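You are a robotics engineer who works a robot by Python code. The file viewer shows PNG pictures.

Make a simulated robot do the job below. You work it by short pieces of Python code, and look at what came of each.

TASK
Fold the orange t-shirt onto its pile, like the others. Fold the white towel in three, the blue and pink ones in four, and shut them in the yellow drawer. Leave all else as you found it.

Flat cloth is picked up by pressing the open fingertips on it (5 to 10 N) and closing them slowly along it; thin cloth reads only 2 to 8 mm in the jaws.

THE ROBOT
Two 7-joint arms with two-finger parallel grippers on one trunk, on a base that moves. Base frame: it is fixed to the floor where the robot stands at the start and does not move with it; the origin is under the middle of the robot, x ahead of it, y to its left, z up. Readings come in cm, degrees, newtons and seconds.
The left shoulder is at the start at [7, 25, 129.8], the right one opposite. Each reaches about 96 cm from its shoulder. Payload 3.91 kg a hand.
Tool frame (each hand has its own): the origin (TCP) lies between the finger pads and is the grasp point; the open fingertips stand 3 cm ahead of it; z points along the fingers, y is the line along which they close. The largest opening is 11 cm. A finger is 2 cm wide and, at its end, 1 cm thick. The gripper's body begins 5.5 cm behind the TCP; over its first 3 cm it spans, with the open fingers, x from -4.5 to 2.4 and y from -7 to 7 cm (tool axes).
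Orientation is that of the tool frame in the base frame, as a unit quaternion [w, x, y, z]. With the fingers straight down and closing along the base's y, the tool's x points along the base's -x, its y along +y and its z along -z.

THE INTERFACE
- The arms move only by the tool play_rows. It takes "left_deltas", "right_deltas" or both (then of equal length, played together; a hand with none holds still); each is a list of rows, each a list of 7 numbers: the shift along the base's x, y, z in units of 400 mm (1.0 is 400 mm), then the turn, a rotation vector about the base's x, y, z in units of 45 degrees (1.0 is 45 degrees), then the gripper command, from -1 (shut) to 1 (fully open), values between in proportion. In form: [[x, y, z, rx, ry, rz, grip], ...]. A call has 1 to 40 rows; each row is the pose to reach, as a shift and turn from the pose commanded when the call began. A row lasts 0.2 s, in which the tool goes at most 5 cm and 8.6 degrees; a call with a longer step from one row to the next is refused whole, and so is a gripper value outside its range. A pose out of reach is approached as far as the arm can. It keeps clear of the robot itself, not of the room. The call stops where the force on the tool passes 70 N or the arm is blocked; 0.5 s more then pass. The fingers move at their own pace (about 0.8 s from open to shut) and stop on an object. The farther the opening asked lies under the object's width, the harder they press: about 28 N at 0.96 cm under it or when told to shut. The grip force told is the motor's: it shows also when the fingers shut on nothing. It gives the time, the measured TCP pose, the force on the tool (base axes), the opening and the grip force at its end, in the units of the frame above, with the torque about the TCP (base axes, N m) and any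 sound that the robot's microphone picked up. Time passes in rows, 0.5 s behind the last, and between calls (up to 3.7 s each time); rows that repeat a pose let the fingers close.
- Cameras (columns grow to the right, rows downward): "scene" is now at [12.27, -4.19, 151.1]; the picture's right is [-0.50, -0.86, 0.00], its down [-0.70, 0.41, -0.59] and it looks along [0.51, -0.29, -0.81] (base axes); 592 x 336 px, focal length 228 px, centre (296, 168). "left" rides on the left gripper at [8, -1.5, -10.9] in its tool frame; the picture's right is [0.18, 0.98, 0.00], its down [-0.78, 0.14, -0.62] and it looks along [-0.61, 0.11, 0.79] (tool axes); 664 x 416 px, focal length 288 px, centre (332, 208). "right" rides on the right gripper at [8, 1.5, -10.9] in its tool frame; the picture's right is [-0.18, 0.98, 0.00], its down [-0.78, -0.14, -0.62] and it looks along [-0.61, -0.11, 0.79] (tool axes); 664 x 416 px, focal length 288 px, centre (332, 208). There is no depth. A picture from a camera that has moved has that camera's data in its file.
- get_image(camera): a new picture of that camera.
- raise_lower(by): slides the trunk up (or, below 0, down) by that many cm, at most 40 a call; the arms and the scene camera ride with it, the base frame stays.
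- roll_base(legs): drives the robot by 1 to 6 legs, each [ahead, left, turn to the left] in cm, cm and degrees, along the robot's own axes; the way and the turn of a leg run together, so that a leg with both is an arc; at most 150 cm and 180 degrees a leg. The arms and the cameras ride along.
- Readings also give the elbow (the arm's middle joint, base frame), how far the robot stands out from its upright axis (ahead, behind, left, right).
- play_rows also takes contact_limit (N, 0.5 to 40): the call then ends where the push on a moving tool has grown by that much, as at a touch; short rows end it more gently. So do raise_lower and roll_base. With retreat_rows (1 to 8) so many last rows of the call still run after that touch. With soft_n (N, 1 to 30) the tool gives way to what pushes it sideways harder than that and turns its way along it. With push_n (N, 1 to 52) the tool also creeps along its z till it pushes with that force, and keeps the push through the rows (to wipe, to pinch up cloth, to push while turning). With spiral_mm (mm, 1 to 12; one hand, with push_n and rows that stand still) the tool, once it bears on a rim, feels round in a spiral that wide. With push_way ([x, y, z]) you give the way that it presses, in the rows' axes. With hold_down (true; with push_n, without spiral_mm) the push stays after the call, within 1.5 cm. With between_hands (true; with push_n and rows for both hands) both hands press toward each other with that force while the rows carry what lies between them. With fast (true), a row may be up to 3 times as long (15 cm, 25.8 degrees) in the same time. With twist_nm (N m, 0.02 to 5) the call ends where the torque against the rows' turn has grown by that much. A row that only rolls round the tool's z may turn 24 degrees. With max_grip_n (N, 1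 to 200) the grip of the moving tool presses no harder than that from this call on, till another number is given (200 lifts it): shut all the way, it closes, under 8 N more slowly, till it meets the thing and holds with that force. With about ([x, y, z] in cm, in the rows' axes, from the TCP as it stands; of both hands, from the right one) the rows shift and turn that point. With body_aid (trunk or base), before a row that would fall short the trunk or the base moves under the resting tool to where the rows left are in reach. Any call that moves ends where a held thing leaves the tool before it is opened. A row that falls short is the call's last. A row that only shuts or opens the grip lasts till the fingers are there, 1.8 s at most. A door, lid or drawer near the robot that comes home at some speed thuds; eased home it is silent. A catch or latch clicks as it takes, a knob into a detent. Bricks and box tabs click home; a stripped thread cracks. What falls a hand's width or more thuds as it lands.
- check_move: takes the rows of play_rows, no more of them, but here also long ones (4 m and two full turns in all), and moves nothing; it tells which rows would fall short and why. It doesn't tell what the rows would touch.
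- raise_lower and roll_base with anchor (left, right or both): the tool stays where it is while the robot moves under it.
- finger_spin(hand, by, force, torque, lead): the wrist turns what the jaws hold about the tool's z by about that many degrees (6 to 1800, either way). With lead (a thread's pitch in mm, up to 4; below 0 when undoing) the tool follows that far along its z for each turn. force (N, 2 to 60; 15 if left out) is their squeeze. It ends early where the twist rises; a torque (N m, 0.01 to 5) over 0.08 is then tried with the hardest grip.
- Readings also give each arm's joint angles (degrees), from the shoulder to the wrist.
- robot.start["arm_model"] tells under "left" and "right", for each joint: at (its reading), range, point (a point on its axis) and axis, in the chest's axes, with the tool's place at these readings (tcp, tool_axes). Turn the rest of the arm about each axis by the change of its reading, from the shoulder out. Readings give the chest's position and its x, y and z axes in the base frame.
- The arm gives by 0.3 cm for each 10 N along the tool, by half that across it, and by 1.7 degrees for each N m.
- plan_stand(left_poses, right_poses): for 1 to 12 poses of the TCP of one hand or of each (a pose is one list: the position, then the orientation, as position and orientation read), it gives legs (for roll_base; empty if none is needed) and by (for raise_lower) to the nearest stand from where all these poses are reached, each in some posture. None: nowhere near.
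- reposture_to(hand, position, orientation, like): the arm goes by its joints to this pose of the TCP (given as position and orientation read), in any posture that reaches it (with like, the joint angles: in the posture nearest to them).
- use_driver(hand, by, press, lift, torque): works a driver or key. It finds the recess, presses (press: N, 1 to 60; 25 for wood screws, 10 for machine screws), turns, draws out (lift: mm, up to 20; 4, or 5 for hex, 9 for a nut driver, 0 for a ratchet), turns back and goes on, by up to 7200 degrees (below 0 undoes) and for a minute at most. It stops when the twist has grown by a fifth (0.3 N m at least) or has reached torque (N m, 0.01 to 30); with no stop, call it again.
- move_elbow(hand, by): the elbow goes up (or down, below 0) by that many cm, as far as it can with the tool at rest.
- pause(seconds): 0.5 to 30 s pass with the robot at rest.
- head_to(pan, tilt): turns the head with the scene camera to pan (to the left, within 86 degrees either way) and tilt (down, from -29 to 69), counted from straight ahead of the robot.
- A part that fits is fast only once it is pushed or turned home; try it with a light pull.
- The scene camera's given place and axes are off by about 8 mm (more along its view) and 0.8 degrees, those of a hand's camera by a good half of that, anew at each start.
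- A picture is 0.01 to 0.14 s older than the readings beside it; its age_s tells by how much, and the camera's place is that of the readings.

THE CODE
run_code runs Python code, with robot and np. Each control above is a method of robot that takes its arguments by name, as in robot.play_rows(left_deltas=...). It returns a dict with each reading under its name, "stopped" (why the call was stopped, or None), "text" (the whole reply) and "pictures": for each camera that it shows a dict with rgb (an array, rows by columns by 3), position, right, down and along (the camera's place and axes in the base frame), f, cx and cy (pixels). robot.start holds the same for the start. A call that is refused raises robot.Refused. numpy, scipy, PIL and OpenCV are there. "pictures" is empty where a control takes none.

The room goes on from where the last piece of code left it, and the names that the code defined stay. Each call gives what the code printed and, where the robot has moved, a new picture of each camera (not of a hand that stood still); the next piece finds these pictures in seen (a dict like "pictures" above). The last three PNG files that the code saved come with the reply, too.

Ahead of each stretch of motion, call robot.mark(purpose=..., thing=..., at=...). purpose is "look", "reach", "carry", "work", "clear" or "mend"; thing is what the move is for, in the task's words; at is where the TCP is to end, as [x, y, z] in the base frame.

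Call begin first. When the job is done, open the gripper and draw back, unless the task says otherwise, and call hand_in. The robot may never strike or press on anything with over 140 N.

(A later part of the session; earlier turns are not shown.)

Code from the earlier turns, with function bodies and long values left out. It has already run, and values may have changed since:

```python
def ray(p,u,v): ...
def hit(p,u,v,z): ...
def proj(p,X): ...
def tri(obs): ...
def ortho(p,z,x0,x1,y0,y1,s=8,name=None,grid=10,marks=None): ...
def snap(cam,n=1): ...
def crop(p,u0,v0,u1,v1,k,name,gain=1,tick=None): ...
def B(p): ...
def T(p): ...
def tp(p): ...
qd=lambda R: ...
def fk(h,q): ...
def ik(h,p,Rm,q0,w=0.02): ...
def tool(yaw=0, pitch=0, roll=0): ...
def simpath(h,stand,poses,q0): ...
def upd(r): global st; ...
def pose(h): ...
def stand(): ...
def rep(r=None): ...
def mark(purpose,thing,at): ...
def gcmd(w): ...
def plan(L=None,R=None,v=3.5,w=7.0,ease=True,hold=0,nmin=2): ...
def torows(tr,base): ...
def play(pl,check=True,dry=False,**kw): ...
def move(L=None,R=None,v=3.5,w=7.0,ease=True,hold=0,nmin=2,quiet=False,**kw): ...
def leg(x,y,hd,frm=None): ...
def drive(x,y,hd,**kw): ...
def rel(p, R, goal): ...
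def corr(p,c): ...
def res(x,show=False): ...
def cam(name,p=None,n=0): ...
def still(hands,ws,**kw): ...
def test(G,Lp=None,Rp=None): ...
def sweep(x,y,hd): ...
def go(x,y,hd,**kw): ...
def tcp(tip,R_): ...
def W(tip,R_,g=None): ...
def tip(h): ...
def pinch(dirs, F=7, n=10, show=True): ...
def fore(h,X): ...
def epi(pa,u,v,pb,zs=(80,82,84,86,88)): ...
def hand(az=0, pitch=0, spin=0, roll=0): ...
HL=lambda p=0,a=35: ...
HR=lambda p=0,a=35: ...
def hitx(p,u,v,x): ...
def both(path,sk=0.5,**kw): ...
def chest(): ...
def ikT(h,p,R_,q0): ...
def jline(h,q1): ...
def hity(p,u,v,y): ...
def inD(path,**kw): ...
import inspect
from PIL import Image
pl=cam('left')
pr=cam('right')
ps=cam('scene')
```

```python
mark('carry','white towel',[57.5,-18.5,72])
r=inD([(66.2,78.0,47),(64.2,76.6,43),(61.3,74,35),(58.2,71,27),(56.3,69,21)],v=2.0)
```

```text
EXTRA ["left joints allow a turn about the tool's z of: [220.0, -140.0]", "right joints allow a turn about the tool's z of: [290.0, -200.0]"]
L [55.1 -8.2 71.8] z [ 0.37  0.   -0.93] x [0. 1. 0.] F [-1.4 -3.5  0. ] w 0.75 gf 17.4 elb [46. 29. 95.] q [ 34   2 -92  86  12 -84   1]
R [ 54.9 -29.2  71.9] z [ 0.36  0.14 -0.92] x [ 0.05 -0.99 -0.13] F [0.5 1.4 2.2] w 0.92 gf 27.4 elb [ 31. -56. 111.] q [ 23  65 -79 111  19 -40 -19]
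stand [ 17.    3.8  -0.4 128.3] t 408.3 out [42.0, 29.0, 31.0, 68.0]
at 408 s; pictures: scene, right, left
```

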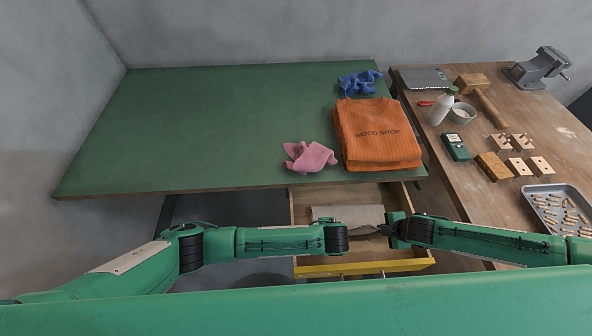

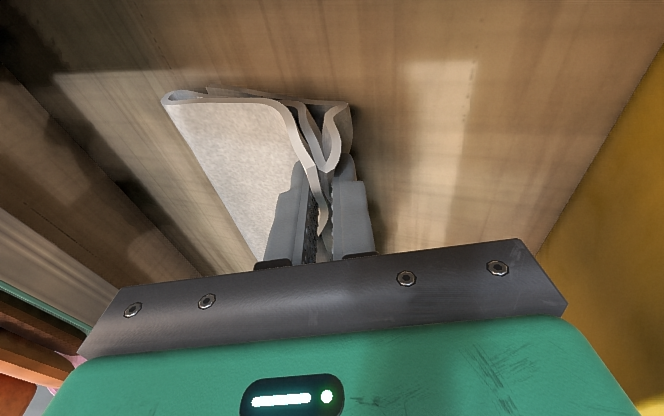

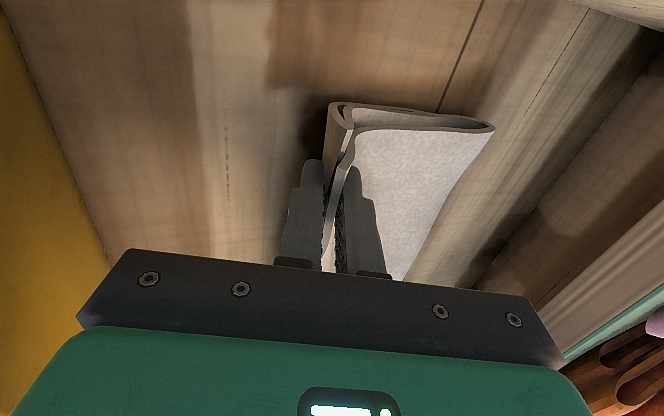

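```python
pl=cam('left');pr=cam('right');ps=cam('scene')
crop(pr,140,60,400,270,4.5,'a.png',1.3,20)
crop(pl,270,70,520,280,4.5,'b.png',1.5,20)
ortho(ps,67,38,85,-45,8,16,'c.png',grid=5)
print(hit(pr,163,100,67).round(1),hit(pr,207,88,66.6).round(1),hit(pr,350,105,66.8).round(1))
print(hit(pl,495,129,67).round(1),hit(pl,330,105,66.8).round(1))
```

```text
[ 67.6 -31.9  67. ] [ 63.9 -32.5  66.6] [ 54.9 -31.5  66.8]
[69.5 -6.1 67. ] [56.5 -5.  66.8]
at 408 s; pictures: a.png, b.png, c.png
```

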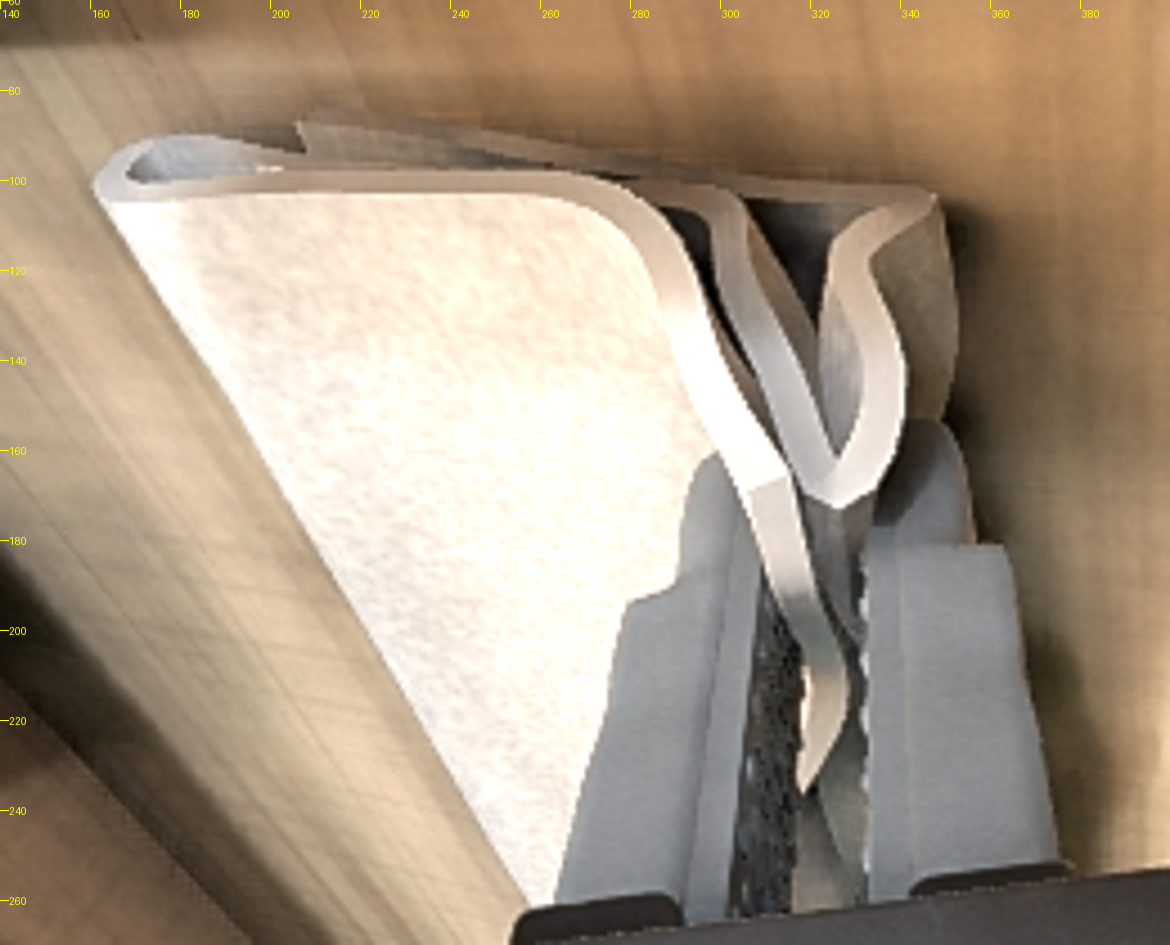

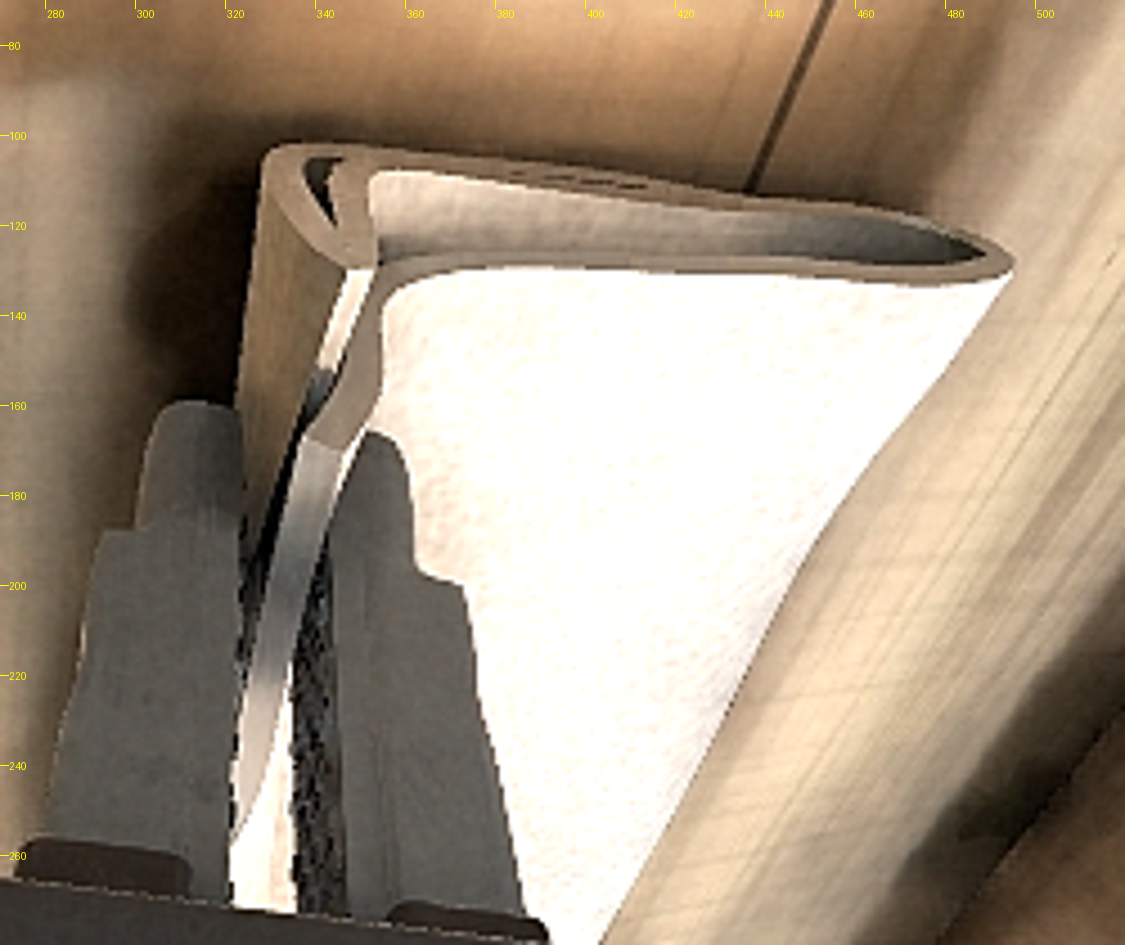

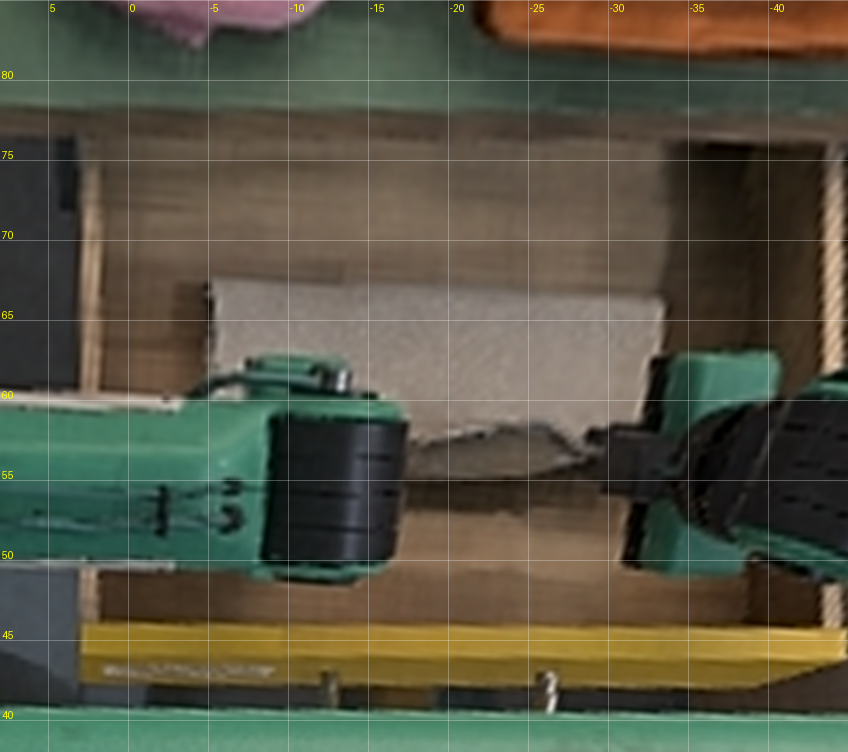

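```python
mark('carry','white towel',[64.5,-18.5,70.7])
r=inD([(60,68.5,28),(66,68.1,34)],v=1.6,contact_limit=15)
pl=cam('left');pr=cam('right');ps=cam('scene')
crop(pr,140,60,400,270,4.5,'a.png',1.3,20)
crop(pl,270,70,520,280,4.5,'b.png',1.5,20)
```

```text
EXTRA ["left joints allow a turn about the tool's z of: [210.0, -140.0]", "right joints allow a turn about the tool's z of: [290.0, -220.0]"]
L [64.2 -8.3 70.8] z [ 0.56 -0.01 -0.83] x [ 0.  1. -0.] F [-3.5 -3.6  4.3] w 0.75 gf 17.5 elb [49. 27. 97.] q [ 38   0 -93  76   4 -75   3]
R [ 64.  -29.1  70.8] z [ 0.55  0.14 -0.82] x [ 0.08 -0.99 -0.11] F [-2.6  0.7  8.2] w 0.78 gf 23.5 elb [ 33. -54. 108.] q [ 24  58 -74 100   8 -34 -14]
stand [ 17.    3.8  -0.4 128.3] t 412.5 out [51.0, 29.0, 31.0, 66.0]
at 413 s; pictures: scene, right, left, a.png, b.png
```

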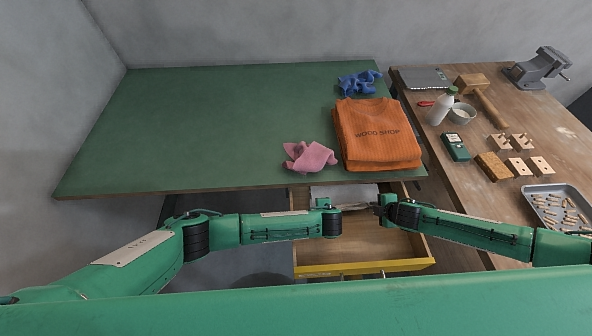

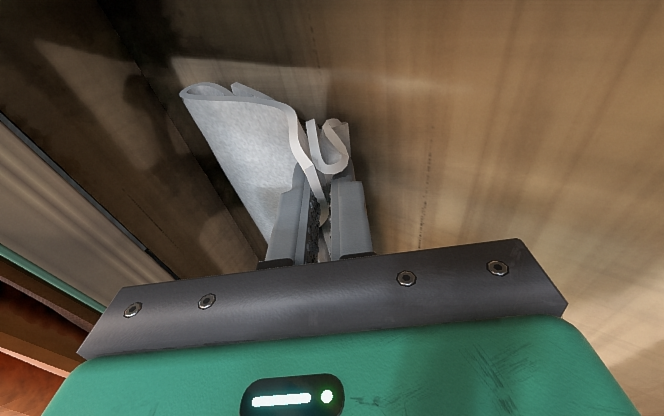

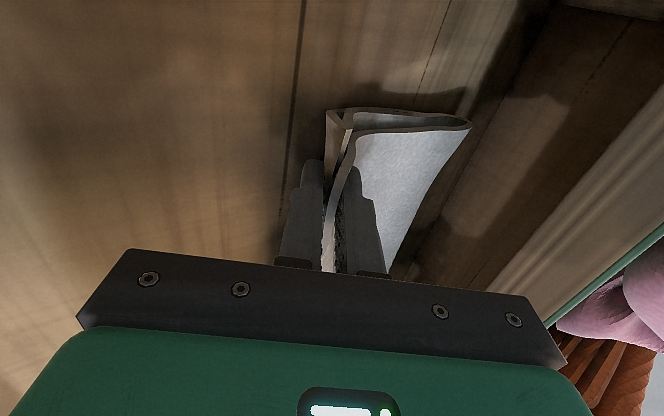

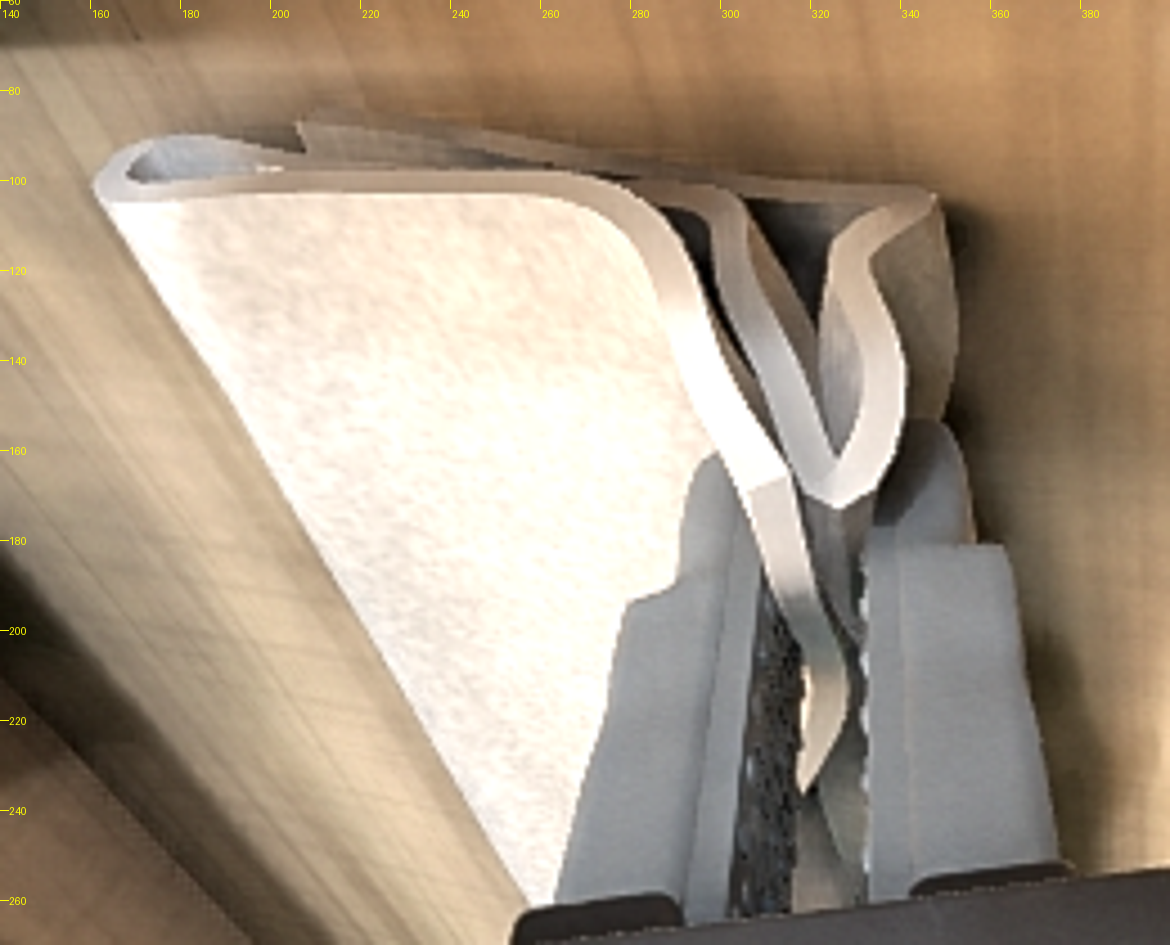

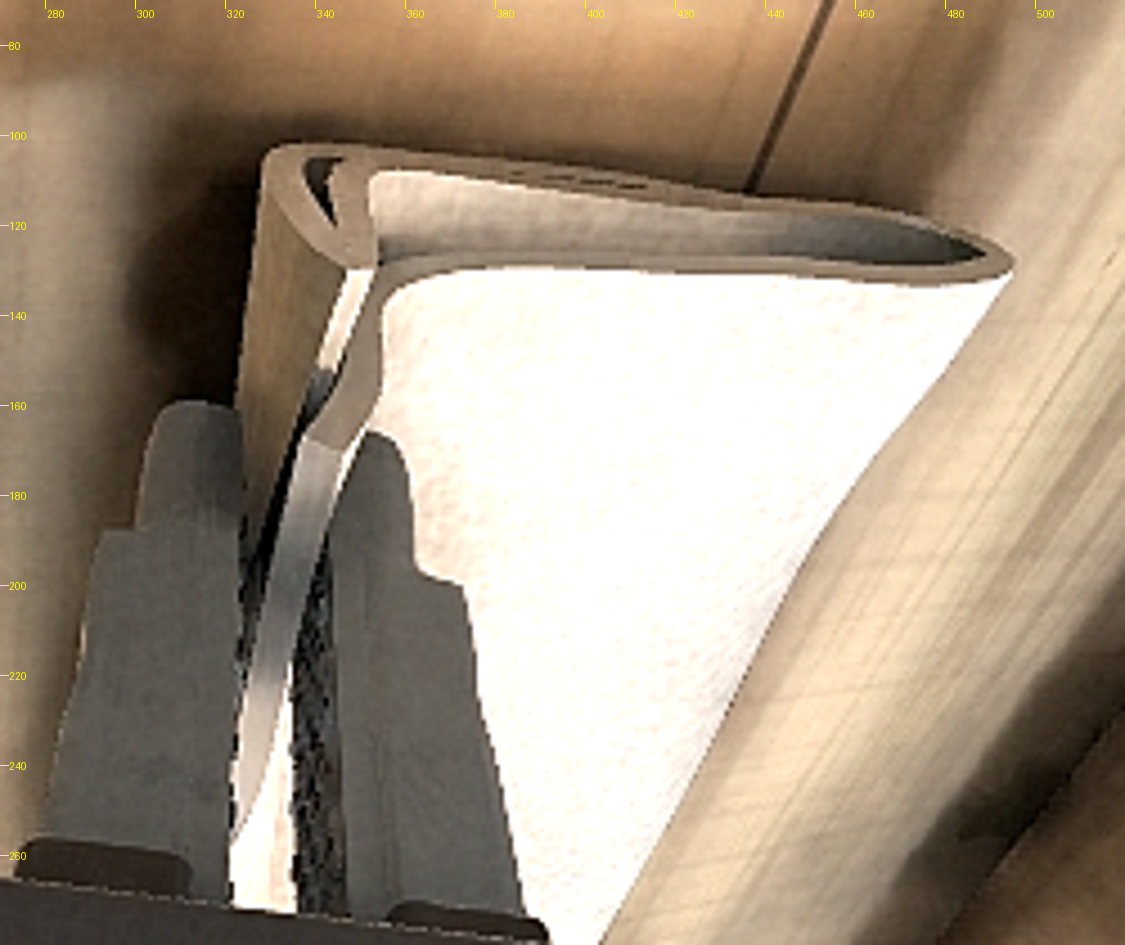

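```python
pl=cam('left');pr=cam('right');ps=cam('scene')
crop(pr,160,60,400,270,4.5,'a.png',1.5,20)
crop(pl,270,70,500,280,4.5,'b.png',2.0,20)
for z in (66.5,67.5):
  print(hit(pr,180,95,z+.5).round(1),hit(pr,233,84,z).round(1),hit(pr,348,123,z).round(1))
  print(hit(pl,472,124,z+.5).round(1),hit(pl,328,112,z).round(1))
```

```text
[ 78.7 -31.2  67. ] [ 72.8 -32.2  66.5] [ 64.9 -30.8  66.5]
[80.1 -6.8 67. ] [66.3 -5.3 66.5]
[ 76.7 -31.9  68. ] [ 71.4 -32.8  67.5] [ 64.2 -31.5  67.5]
[78.1 -6.2 68. ] [65.6 -4.9 67.5]
at 413 s; pictures: a.png, b.png
```

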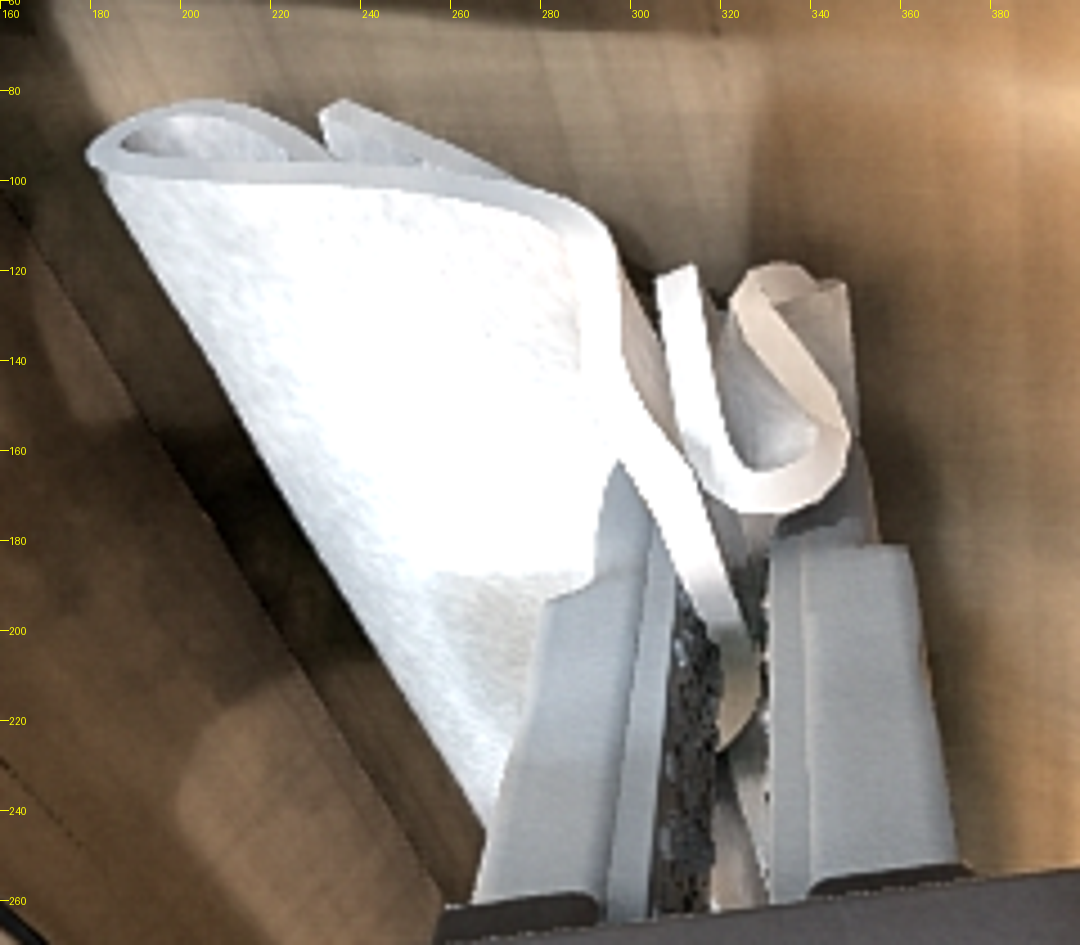

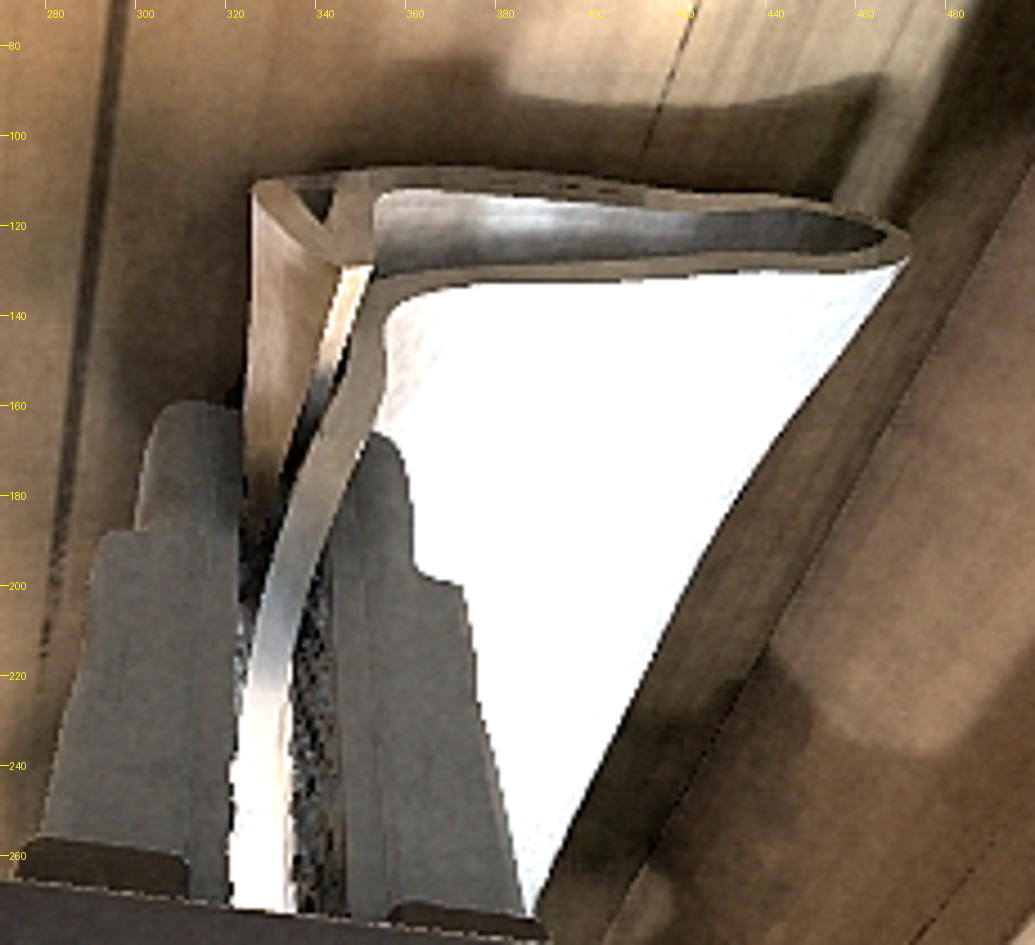

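```python
mark('mend','white towel',[60.7,-18.5,72])
r=inD([(65.3,70.6,35),(62.4,69.6,35)],v=1.3)
pl=cam('left',n=1);pr=cam('right',n=1);ps=cam('scene',n=1)
crop(pr,160,60,400,270,4.5,'a.png',1.5,20)
crop(pl,270,70,500,280,4.5,'b.png',1.6,20)
```

```text
EXTRA ["left joints allow a turn about the tool's z of: [220.0, -150.0]", "right joints allow a turn about the tool's z of: [300.0, -220.0]"]
L [60.8 -8.1 71.9] z [ 0.57 -0.   -0.82] x [-0.  1. -0.] F [-1.6 -3.7  0.1] w 0.75 gf 17.2 elb [48. 28. 96.] q [ 36   2 -95  82   1 -80   5]
R [ 60.5 -29.3  71.8] z [ 0.56  0.14 -0.81] x [ 0.08 -0.99 -0.12] F [0.9 2.  0.9] w 0.78 gf 22.7 elb [ 30. -55. 109.] q [ 18  62 -72 106   1 -35 -10]
stand [ 17.    3.8  -0.4 128.4] t 414.4 out [47.0, 29.0, 31.0, 68.0]
at 414 s; pictures: scene, right, left, a.png, b.png
```

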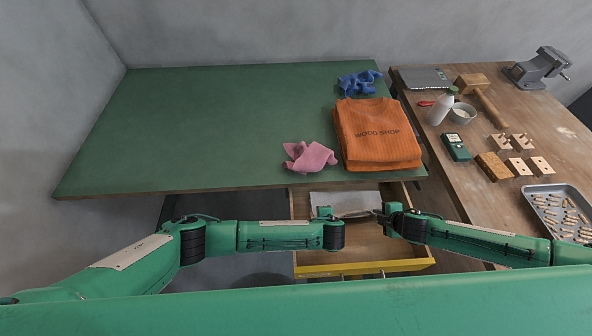

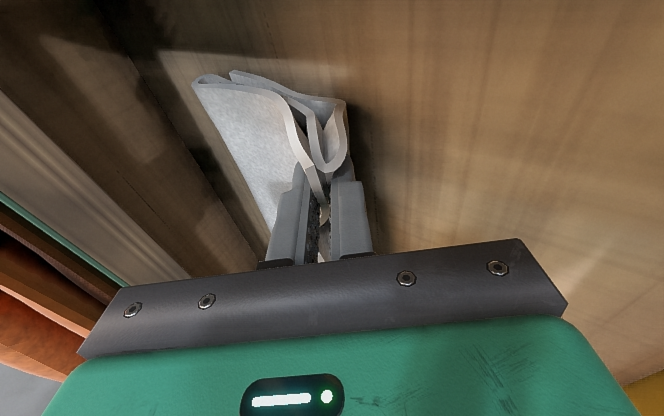

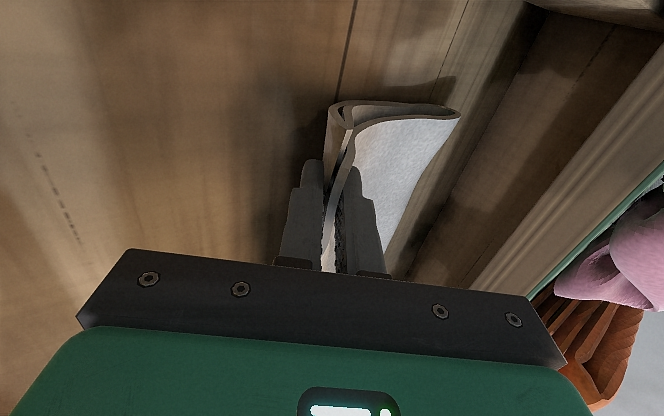

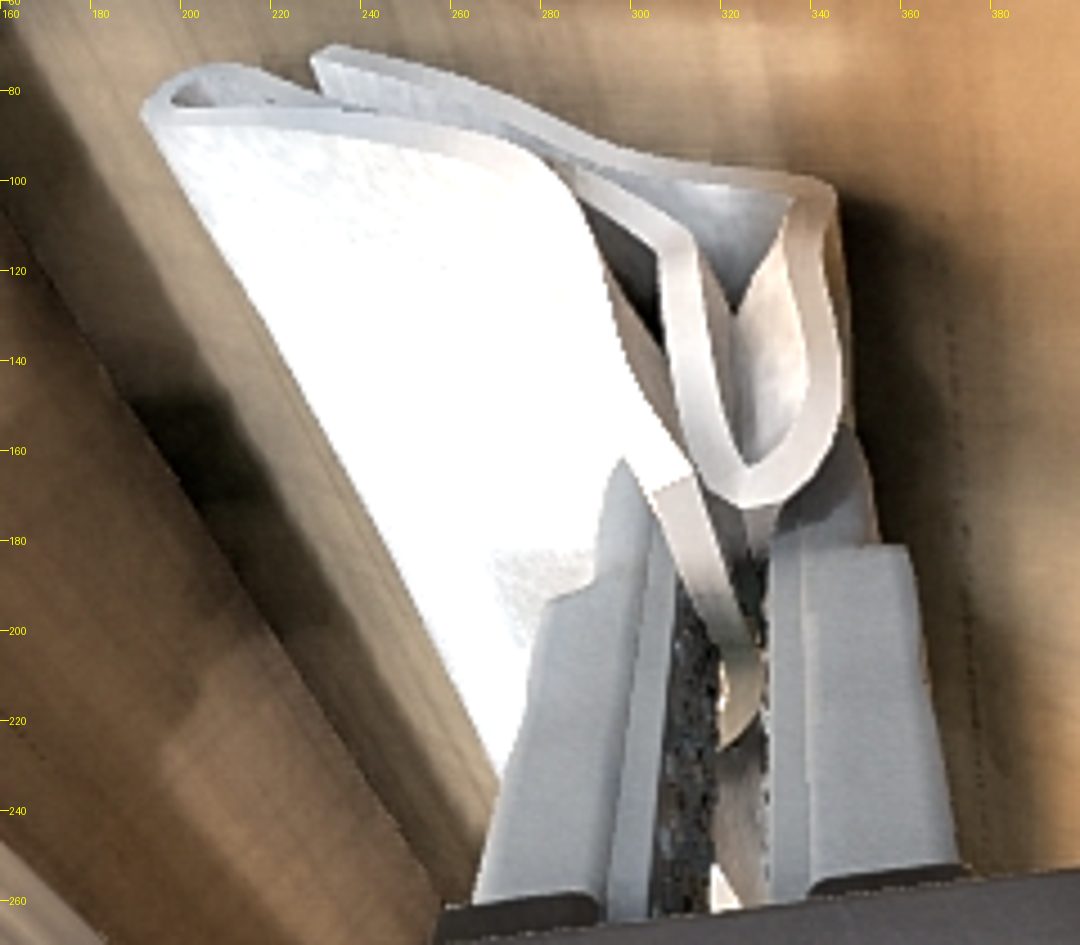

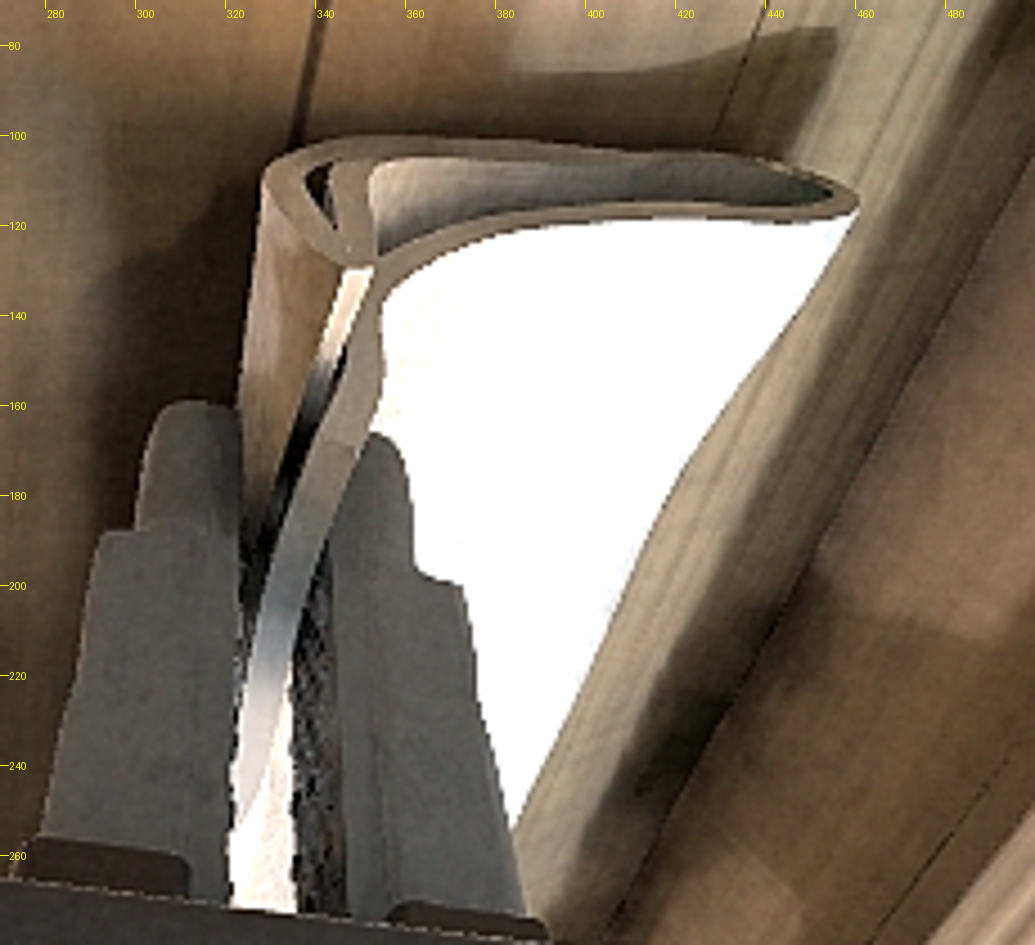

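```python
mark('clear','white towel',[54,-18.5,85])
r=inD([(62.0,69.2,35,1.2),(61.6,69.3,35,2.8),(59.0,71.2,33,2.8),(56.5,76,27,2.8),(56,83,22,3)],v=2.0)
pl=cam('left',n=1);pr=cam('right',n=1);ps=cam('scene',n=1)
ortho(ps,67.5,38,85,-45,8,16,'a.png',grid=5)
ortho(pl,67.7,48,85,-45,8,16,'b.png',grid=5)
ortho(pr,67.7,48,85,-45,8,16,'c.png',grid=5)
```

```text
EXTRA ["left joints allow a turn about the tool's z of: [220.0, -120.0]", "right joints allow a turn about the tool's z of: [280.0, -160.0]"]
L [54.9 -8.2 85.8] z [ 0.38  0.01 -0.92] x [0.01 1.   0.01] F [-1.4 -1.   0.2] w 2.82 gf 0.1 elb [50. 28. 98.] q [  40    2  -86  104   18 -103    0]
R [ 54.5 -29.2  85.7] z [ 0.38  0.13 -0.92] x [ 0.05 -0.99 -0.12] F [ 0.5 -0.3  0.2] w 2.82 gf 0.0 elb [ 29. -59. 119.] q [ 27  78 -72 130  30 -50 -22]
stand [ 17.    3.8  -0.4 128.3] t 417.1 out [42.0, 29.0, 31.0, 72.0]
at 417 s; pictures: scene, right, left, a.png, b.png, c.png
```

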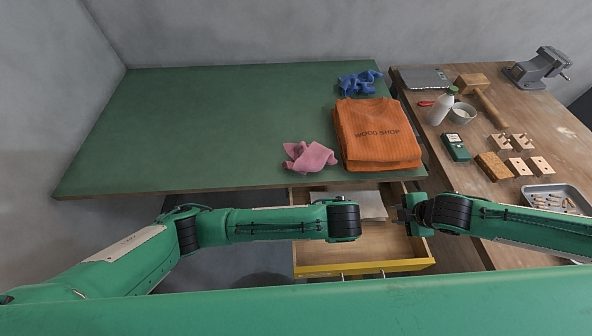

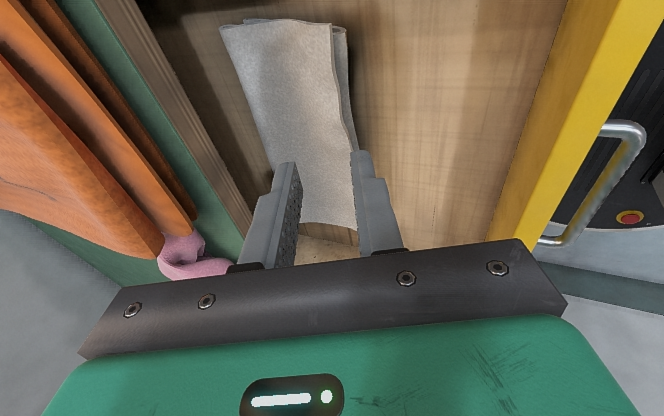

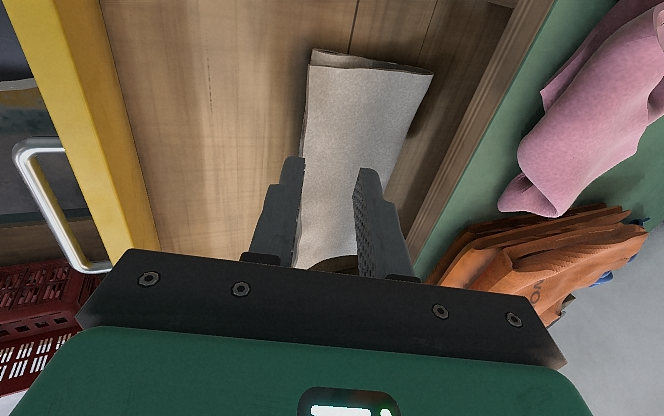

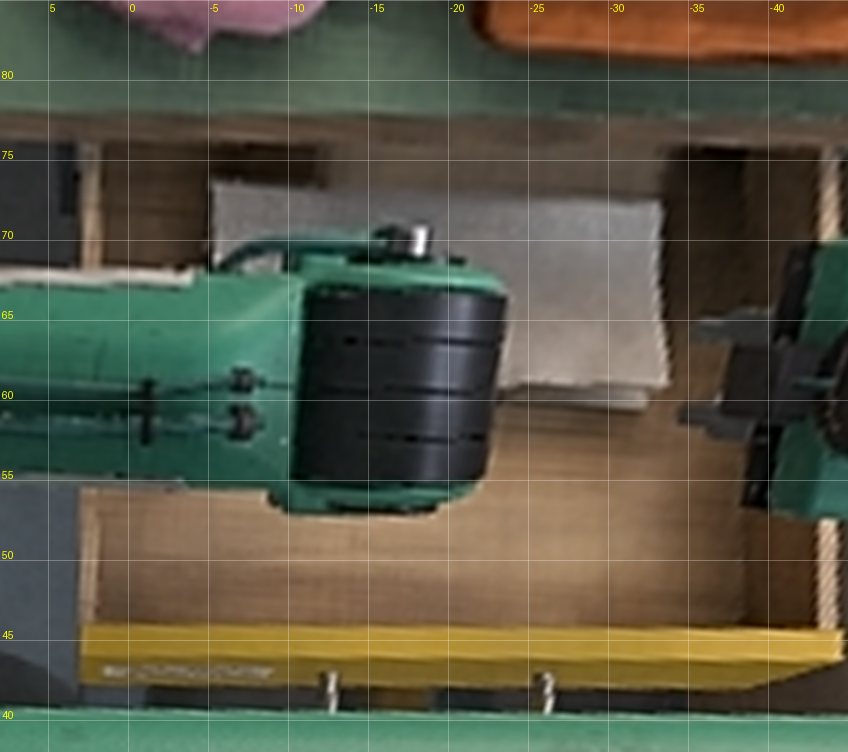

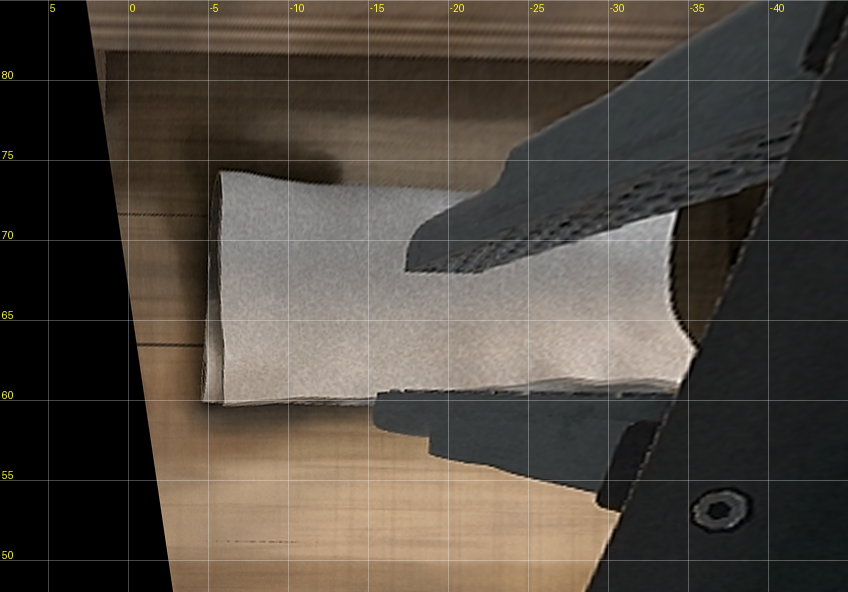

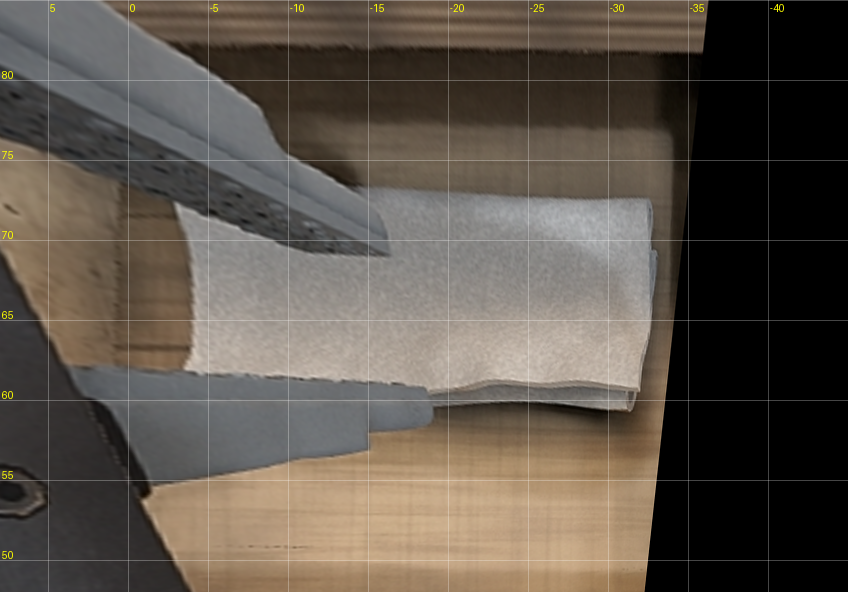

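```python
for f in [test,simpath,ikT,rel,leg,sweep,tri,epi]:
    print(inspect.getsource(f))
mark('reach','pink towel',[80,3,104])
r=upd(robot.raise_lower(by=18)); rep(r)
go(42,14,0)
pl=cam('left',n=2);pr=cam('right',n=2);ps=cam('scene',n=3)
ortho(ps,81,68,98,-22,12,28,'a.png',grid=5)
ortho(pl,81,68,98,-22,12,28,'b.png',grid=5)
ortho(pr,81,68,98,-22,12,28,'c.png',grid=5)
```

```text
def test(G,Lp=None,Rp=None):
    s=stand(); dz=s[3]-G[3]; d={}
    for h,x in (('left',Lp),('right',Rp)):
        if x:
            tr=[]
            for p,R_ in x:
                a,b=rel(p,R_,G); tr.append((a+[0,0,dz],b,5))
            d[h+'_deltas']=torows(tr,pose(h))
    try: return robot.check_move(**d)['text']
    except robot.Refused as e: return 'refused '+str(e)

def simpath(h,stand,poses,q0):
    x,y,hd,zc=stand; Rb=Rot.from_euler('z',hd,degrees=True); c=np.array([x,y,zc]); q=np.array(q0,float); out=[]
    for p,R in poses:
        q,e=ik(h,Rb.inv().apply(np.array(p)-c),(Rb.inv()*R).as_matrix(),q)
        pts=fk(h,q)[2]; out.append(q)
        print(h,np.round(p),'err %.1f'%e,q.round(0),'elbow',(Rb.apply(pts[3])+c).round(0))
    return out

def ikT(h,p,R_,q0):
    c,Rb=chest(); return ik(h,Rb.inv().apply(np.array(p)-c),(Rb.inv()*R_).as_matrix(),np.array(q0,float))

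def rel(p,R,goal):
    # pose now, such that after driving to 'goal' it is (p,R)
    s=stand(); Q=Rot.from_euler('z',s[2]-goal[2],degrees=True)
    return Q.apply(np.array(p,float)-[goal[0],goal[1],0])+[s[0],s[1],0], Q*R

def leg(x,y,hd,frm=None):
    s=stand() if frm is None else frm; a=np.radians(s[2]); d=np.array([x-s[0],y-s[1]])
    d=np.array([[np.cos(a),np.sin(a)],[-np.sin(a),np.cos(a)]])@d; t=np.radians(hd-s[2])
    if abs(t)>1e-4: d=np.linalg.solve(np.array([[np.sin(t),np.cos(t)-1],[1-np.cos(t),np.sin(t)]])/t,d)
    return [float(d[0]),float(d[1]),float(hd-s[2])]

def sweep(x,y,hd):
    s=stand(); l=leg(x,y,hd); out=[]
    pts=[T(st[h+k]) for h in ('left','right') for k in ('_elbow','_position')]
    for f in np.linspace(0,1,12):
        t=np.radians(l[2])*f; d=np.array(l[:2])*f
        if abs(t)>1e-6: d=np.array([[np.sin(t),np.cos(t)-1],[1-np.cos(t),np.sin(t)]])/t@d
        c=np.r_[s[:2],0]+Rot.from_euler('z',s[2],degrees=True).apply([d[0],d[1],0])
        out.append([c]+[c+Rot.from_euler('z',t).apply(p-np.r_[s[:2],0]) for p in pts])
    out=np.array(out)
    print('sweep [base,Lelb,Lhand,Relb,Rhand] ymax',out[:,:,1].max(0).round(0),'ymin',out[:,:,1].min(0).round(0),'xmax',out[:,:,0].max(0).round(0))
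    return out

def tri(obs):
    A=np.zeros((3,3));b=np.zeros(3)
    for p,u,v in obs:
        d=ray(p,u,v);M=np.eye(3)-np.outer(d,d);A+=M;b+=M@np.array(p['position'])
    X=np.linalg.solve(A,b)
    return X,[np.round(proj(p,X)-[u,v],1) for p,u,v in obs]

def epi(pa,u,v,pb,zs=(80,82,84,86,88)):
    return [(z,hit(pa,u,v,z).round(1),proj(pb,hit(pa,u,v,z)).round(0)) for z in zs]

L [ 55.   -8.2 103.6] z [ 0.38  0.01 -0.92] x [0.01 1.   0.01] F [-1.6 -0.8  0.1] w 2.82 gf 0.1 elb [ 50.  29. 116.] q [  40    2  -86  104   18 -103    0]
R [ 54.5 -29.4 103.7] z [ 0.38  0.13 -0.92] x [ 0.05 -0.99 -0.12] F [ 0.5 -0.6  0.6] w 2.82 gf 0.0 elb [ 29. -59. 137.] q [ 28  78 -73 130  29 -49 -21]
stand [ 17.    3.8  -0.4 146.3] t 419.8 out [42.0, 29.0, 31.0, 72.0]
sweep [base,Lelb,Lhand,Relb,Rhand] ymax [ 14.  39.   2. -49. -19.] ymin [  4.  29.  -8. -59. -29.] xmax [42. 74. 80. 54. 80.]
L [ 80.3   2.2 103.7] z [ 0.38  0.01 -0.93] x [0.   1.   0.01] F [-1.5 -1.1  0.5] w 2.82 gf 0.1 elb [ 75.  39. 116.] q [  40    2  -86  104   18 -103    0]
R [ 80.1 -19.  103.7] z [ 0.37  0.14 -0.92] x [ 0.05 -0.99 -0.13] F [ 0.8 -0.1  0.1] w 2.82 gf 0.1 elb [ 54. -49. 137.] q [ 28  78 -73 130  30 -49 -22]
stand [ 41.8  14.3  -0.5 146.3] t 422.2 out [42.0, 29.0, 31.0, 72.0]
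at 422 s; pictures: scene, right, left, a.png, b.png, c.png
```

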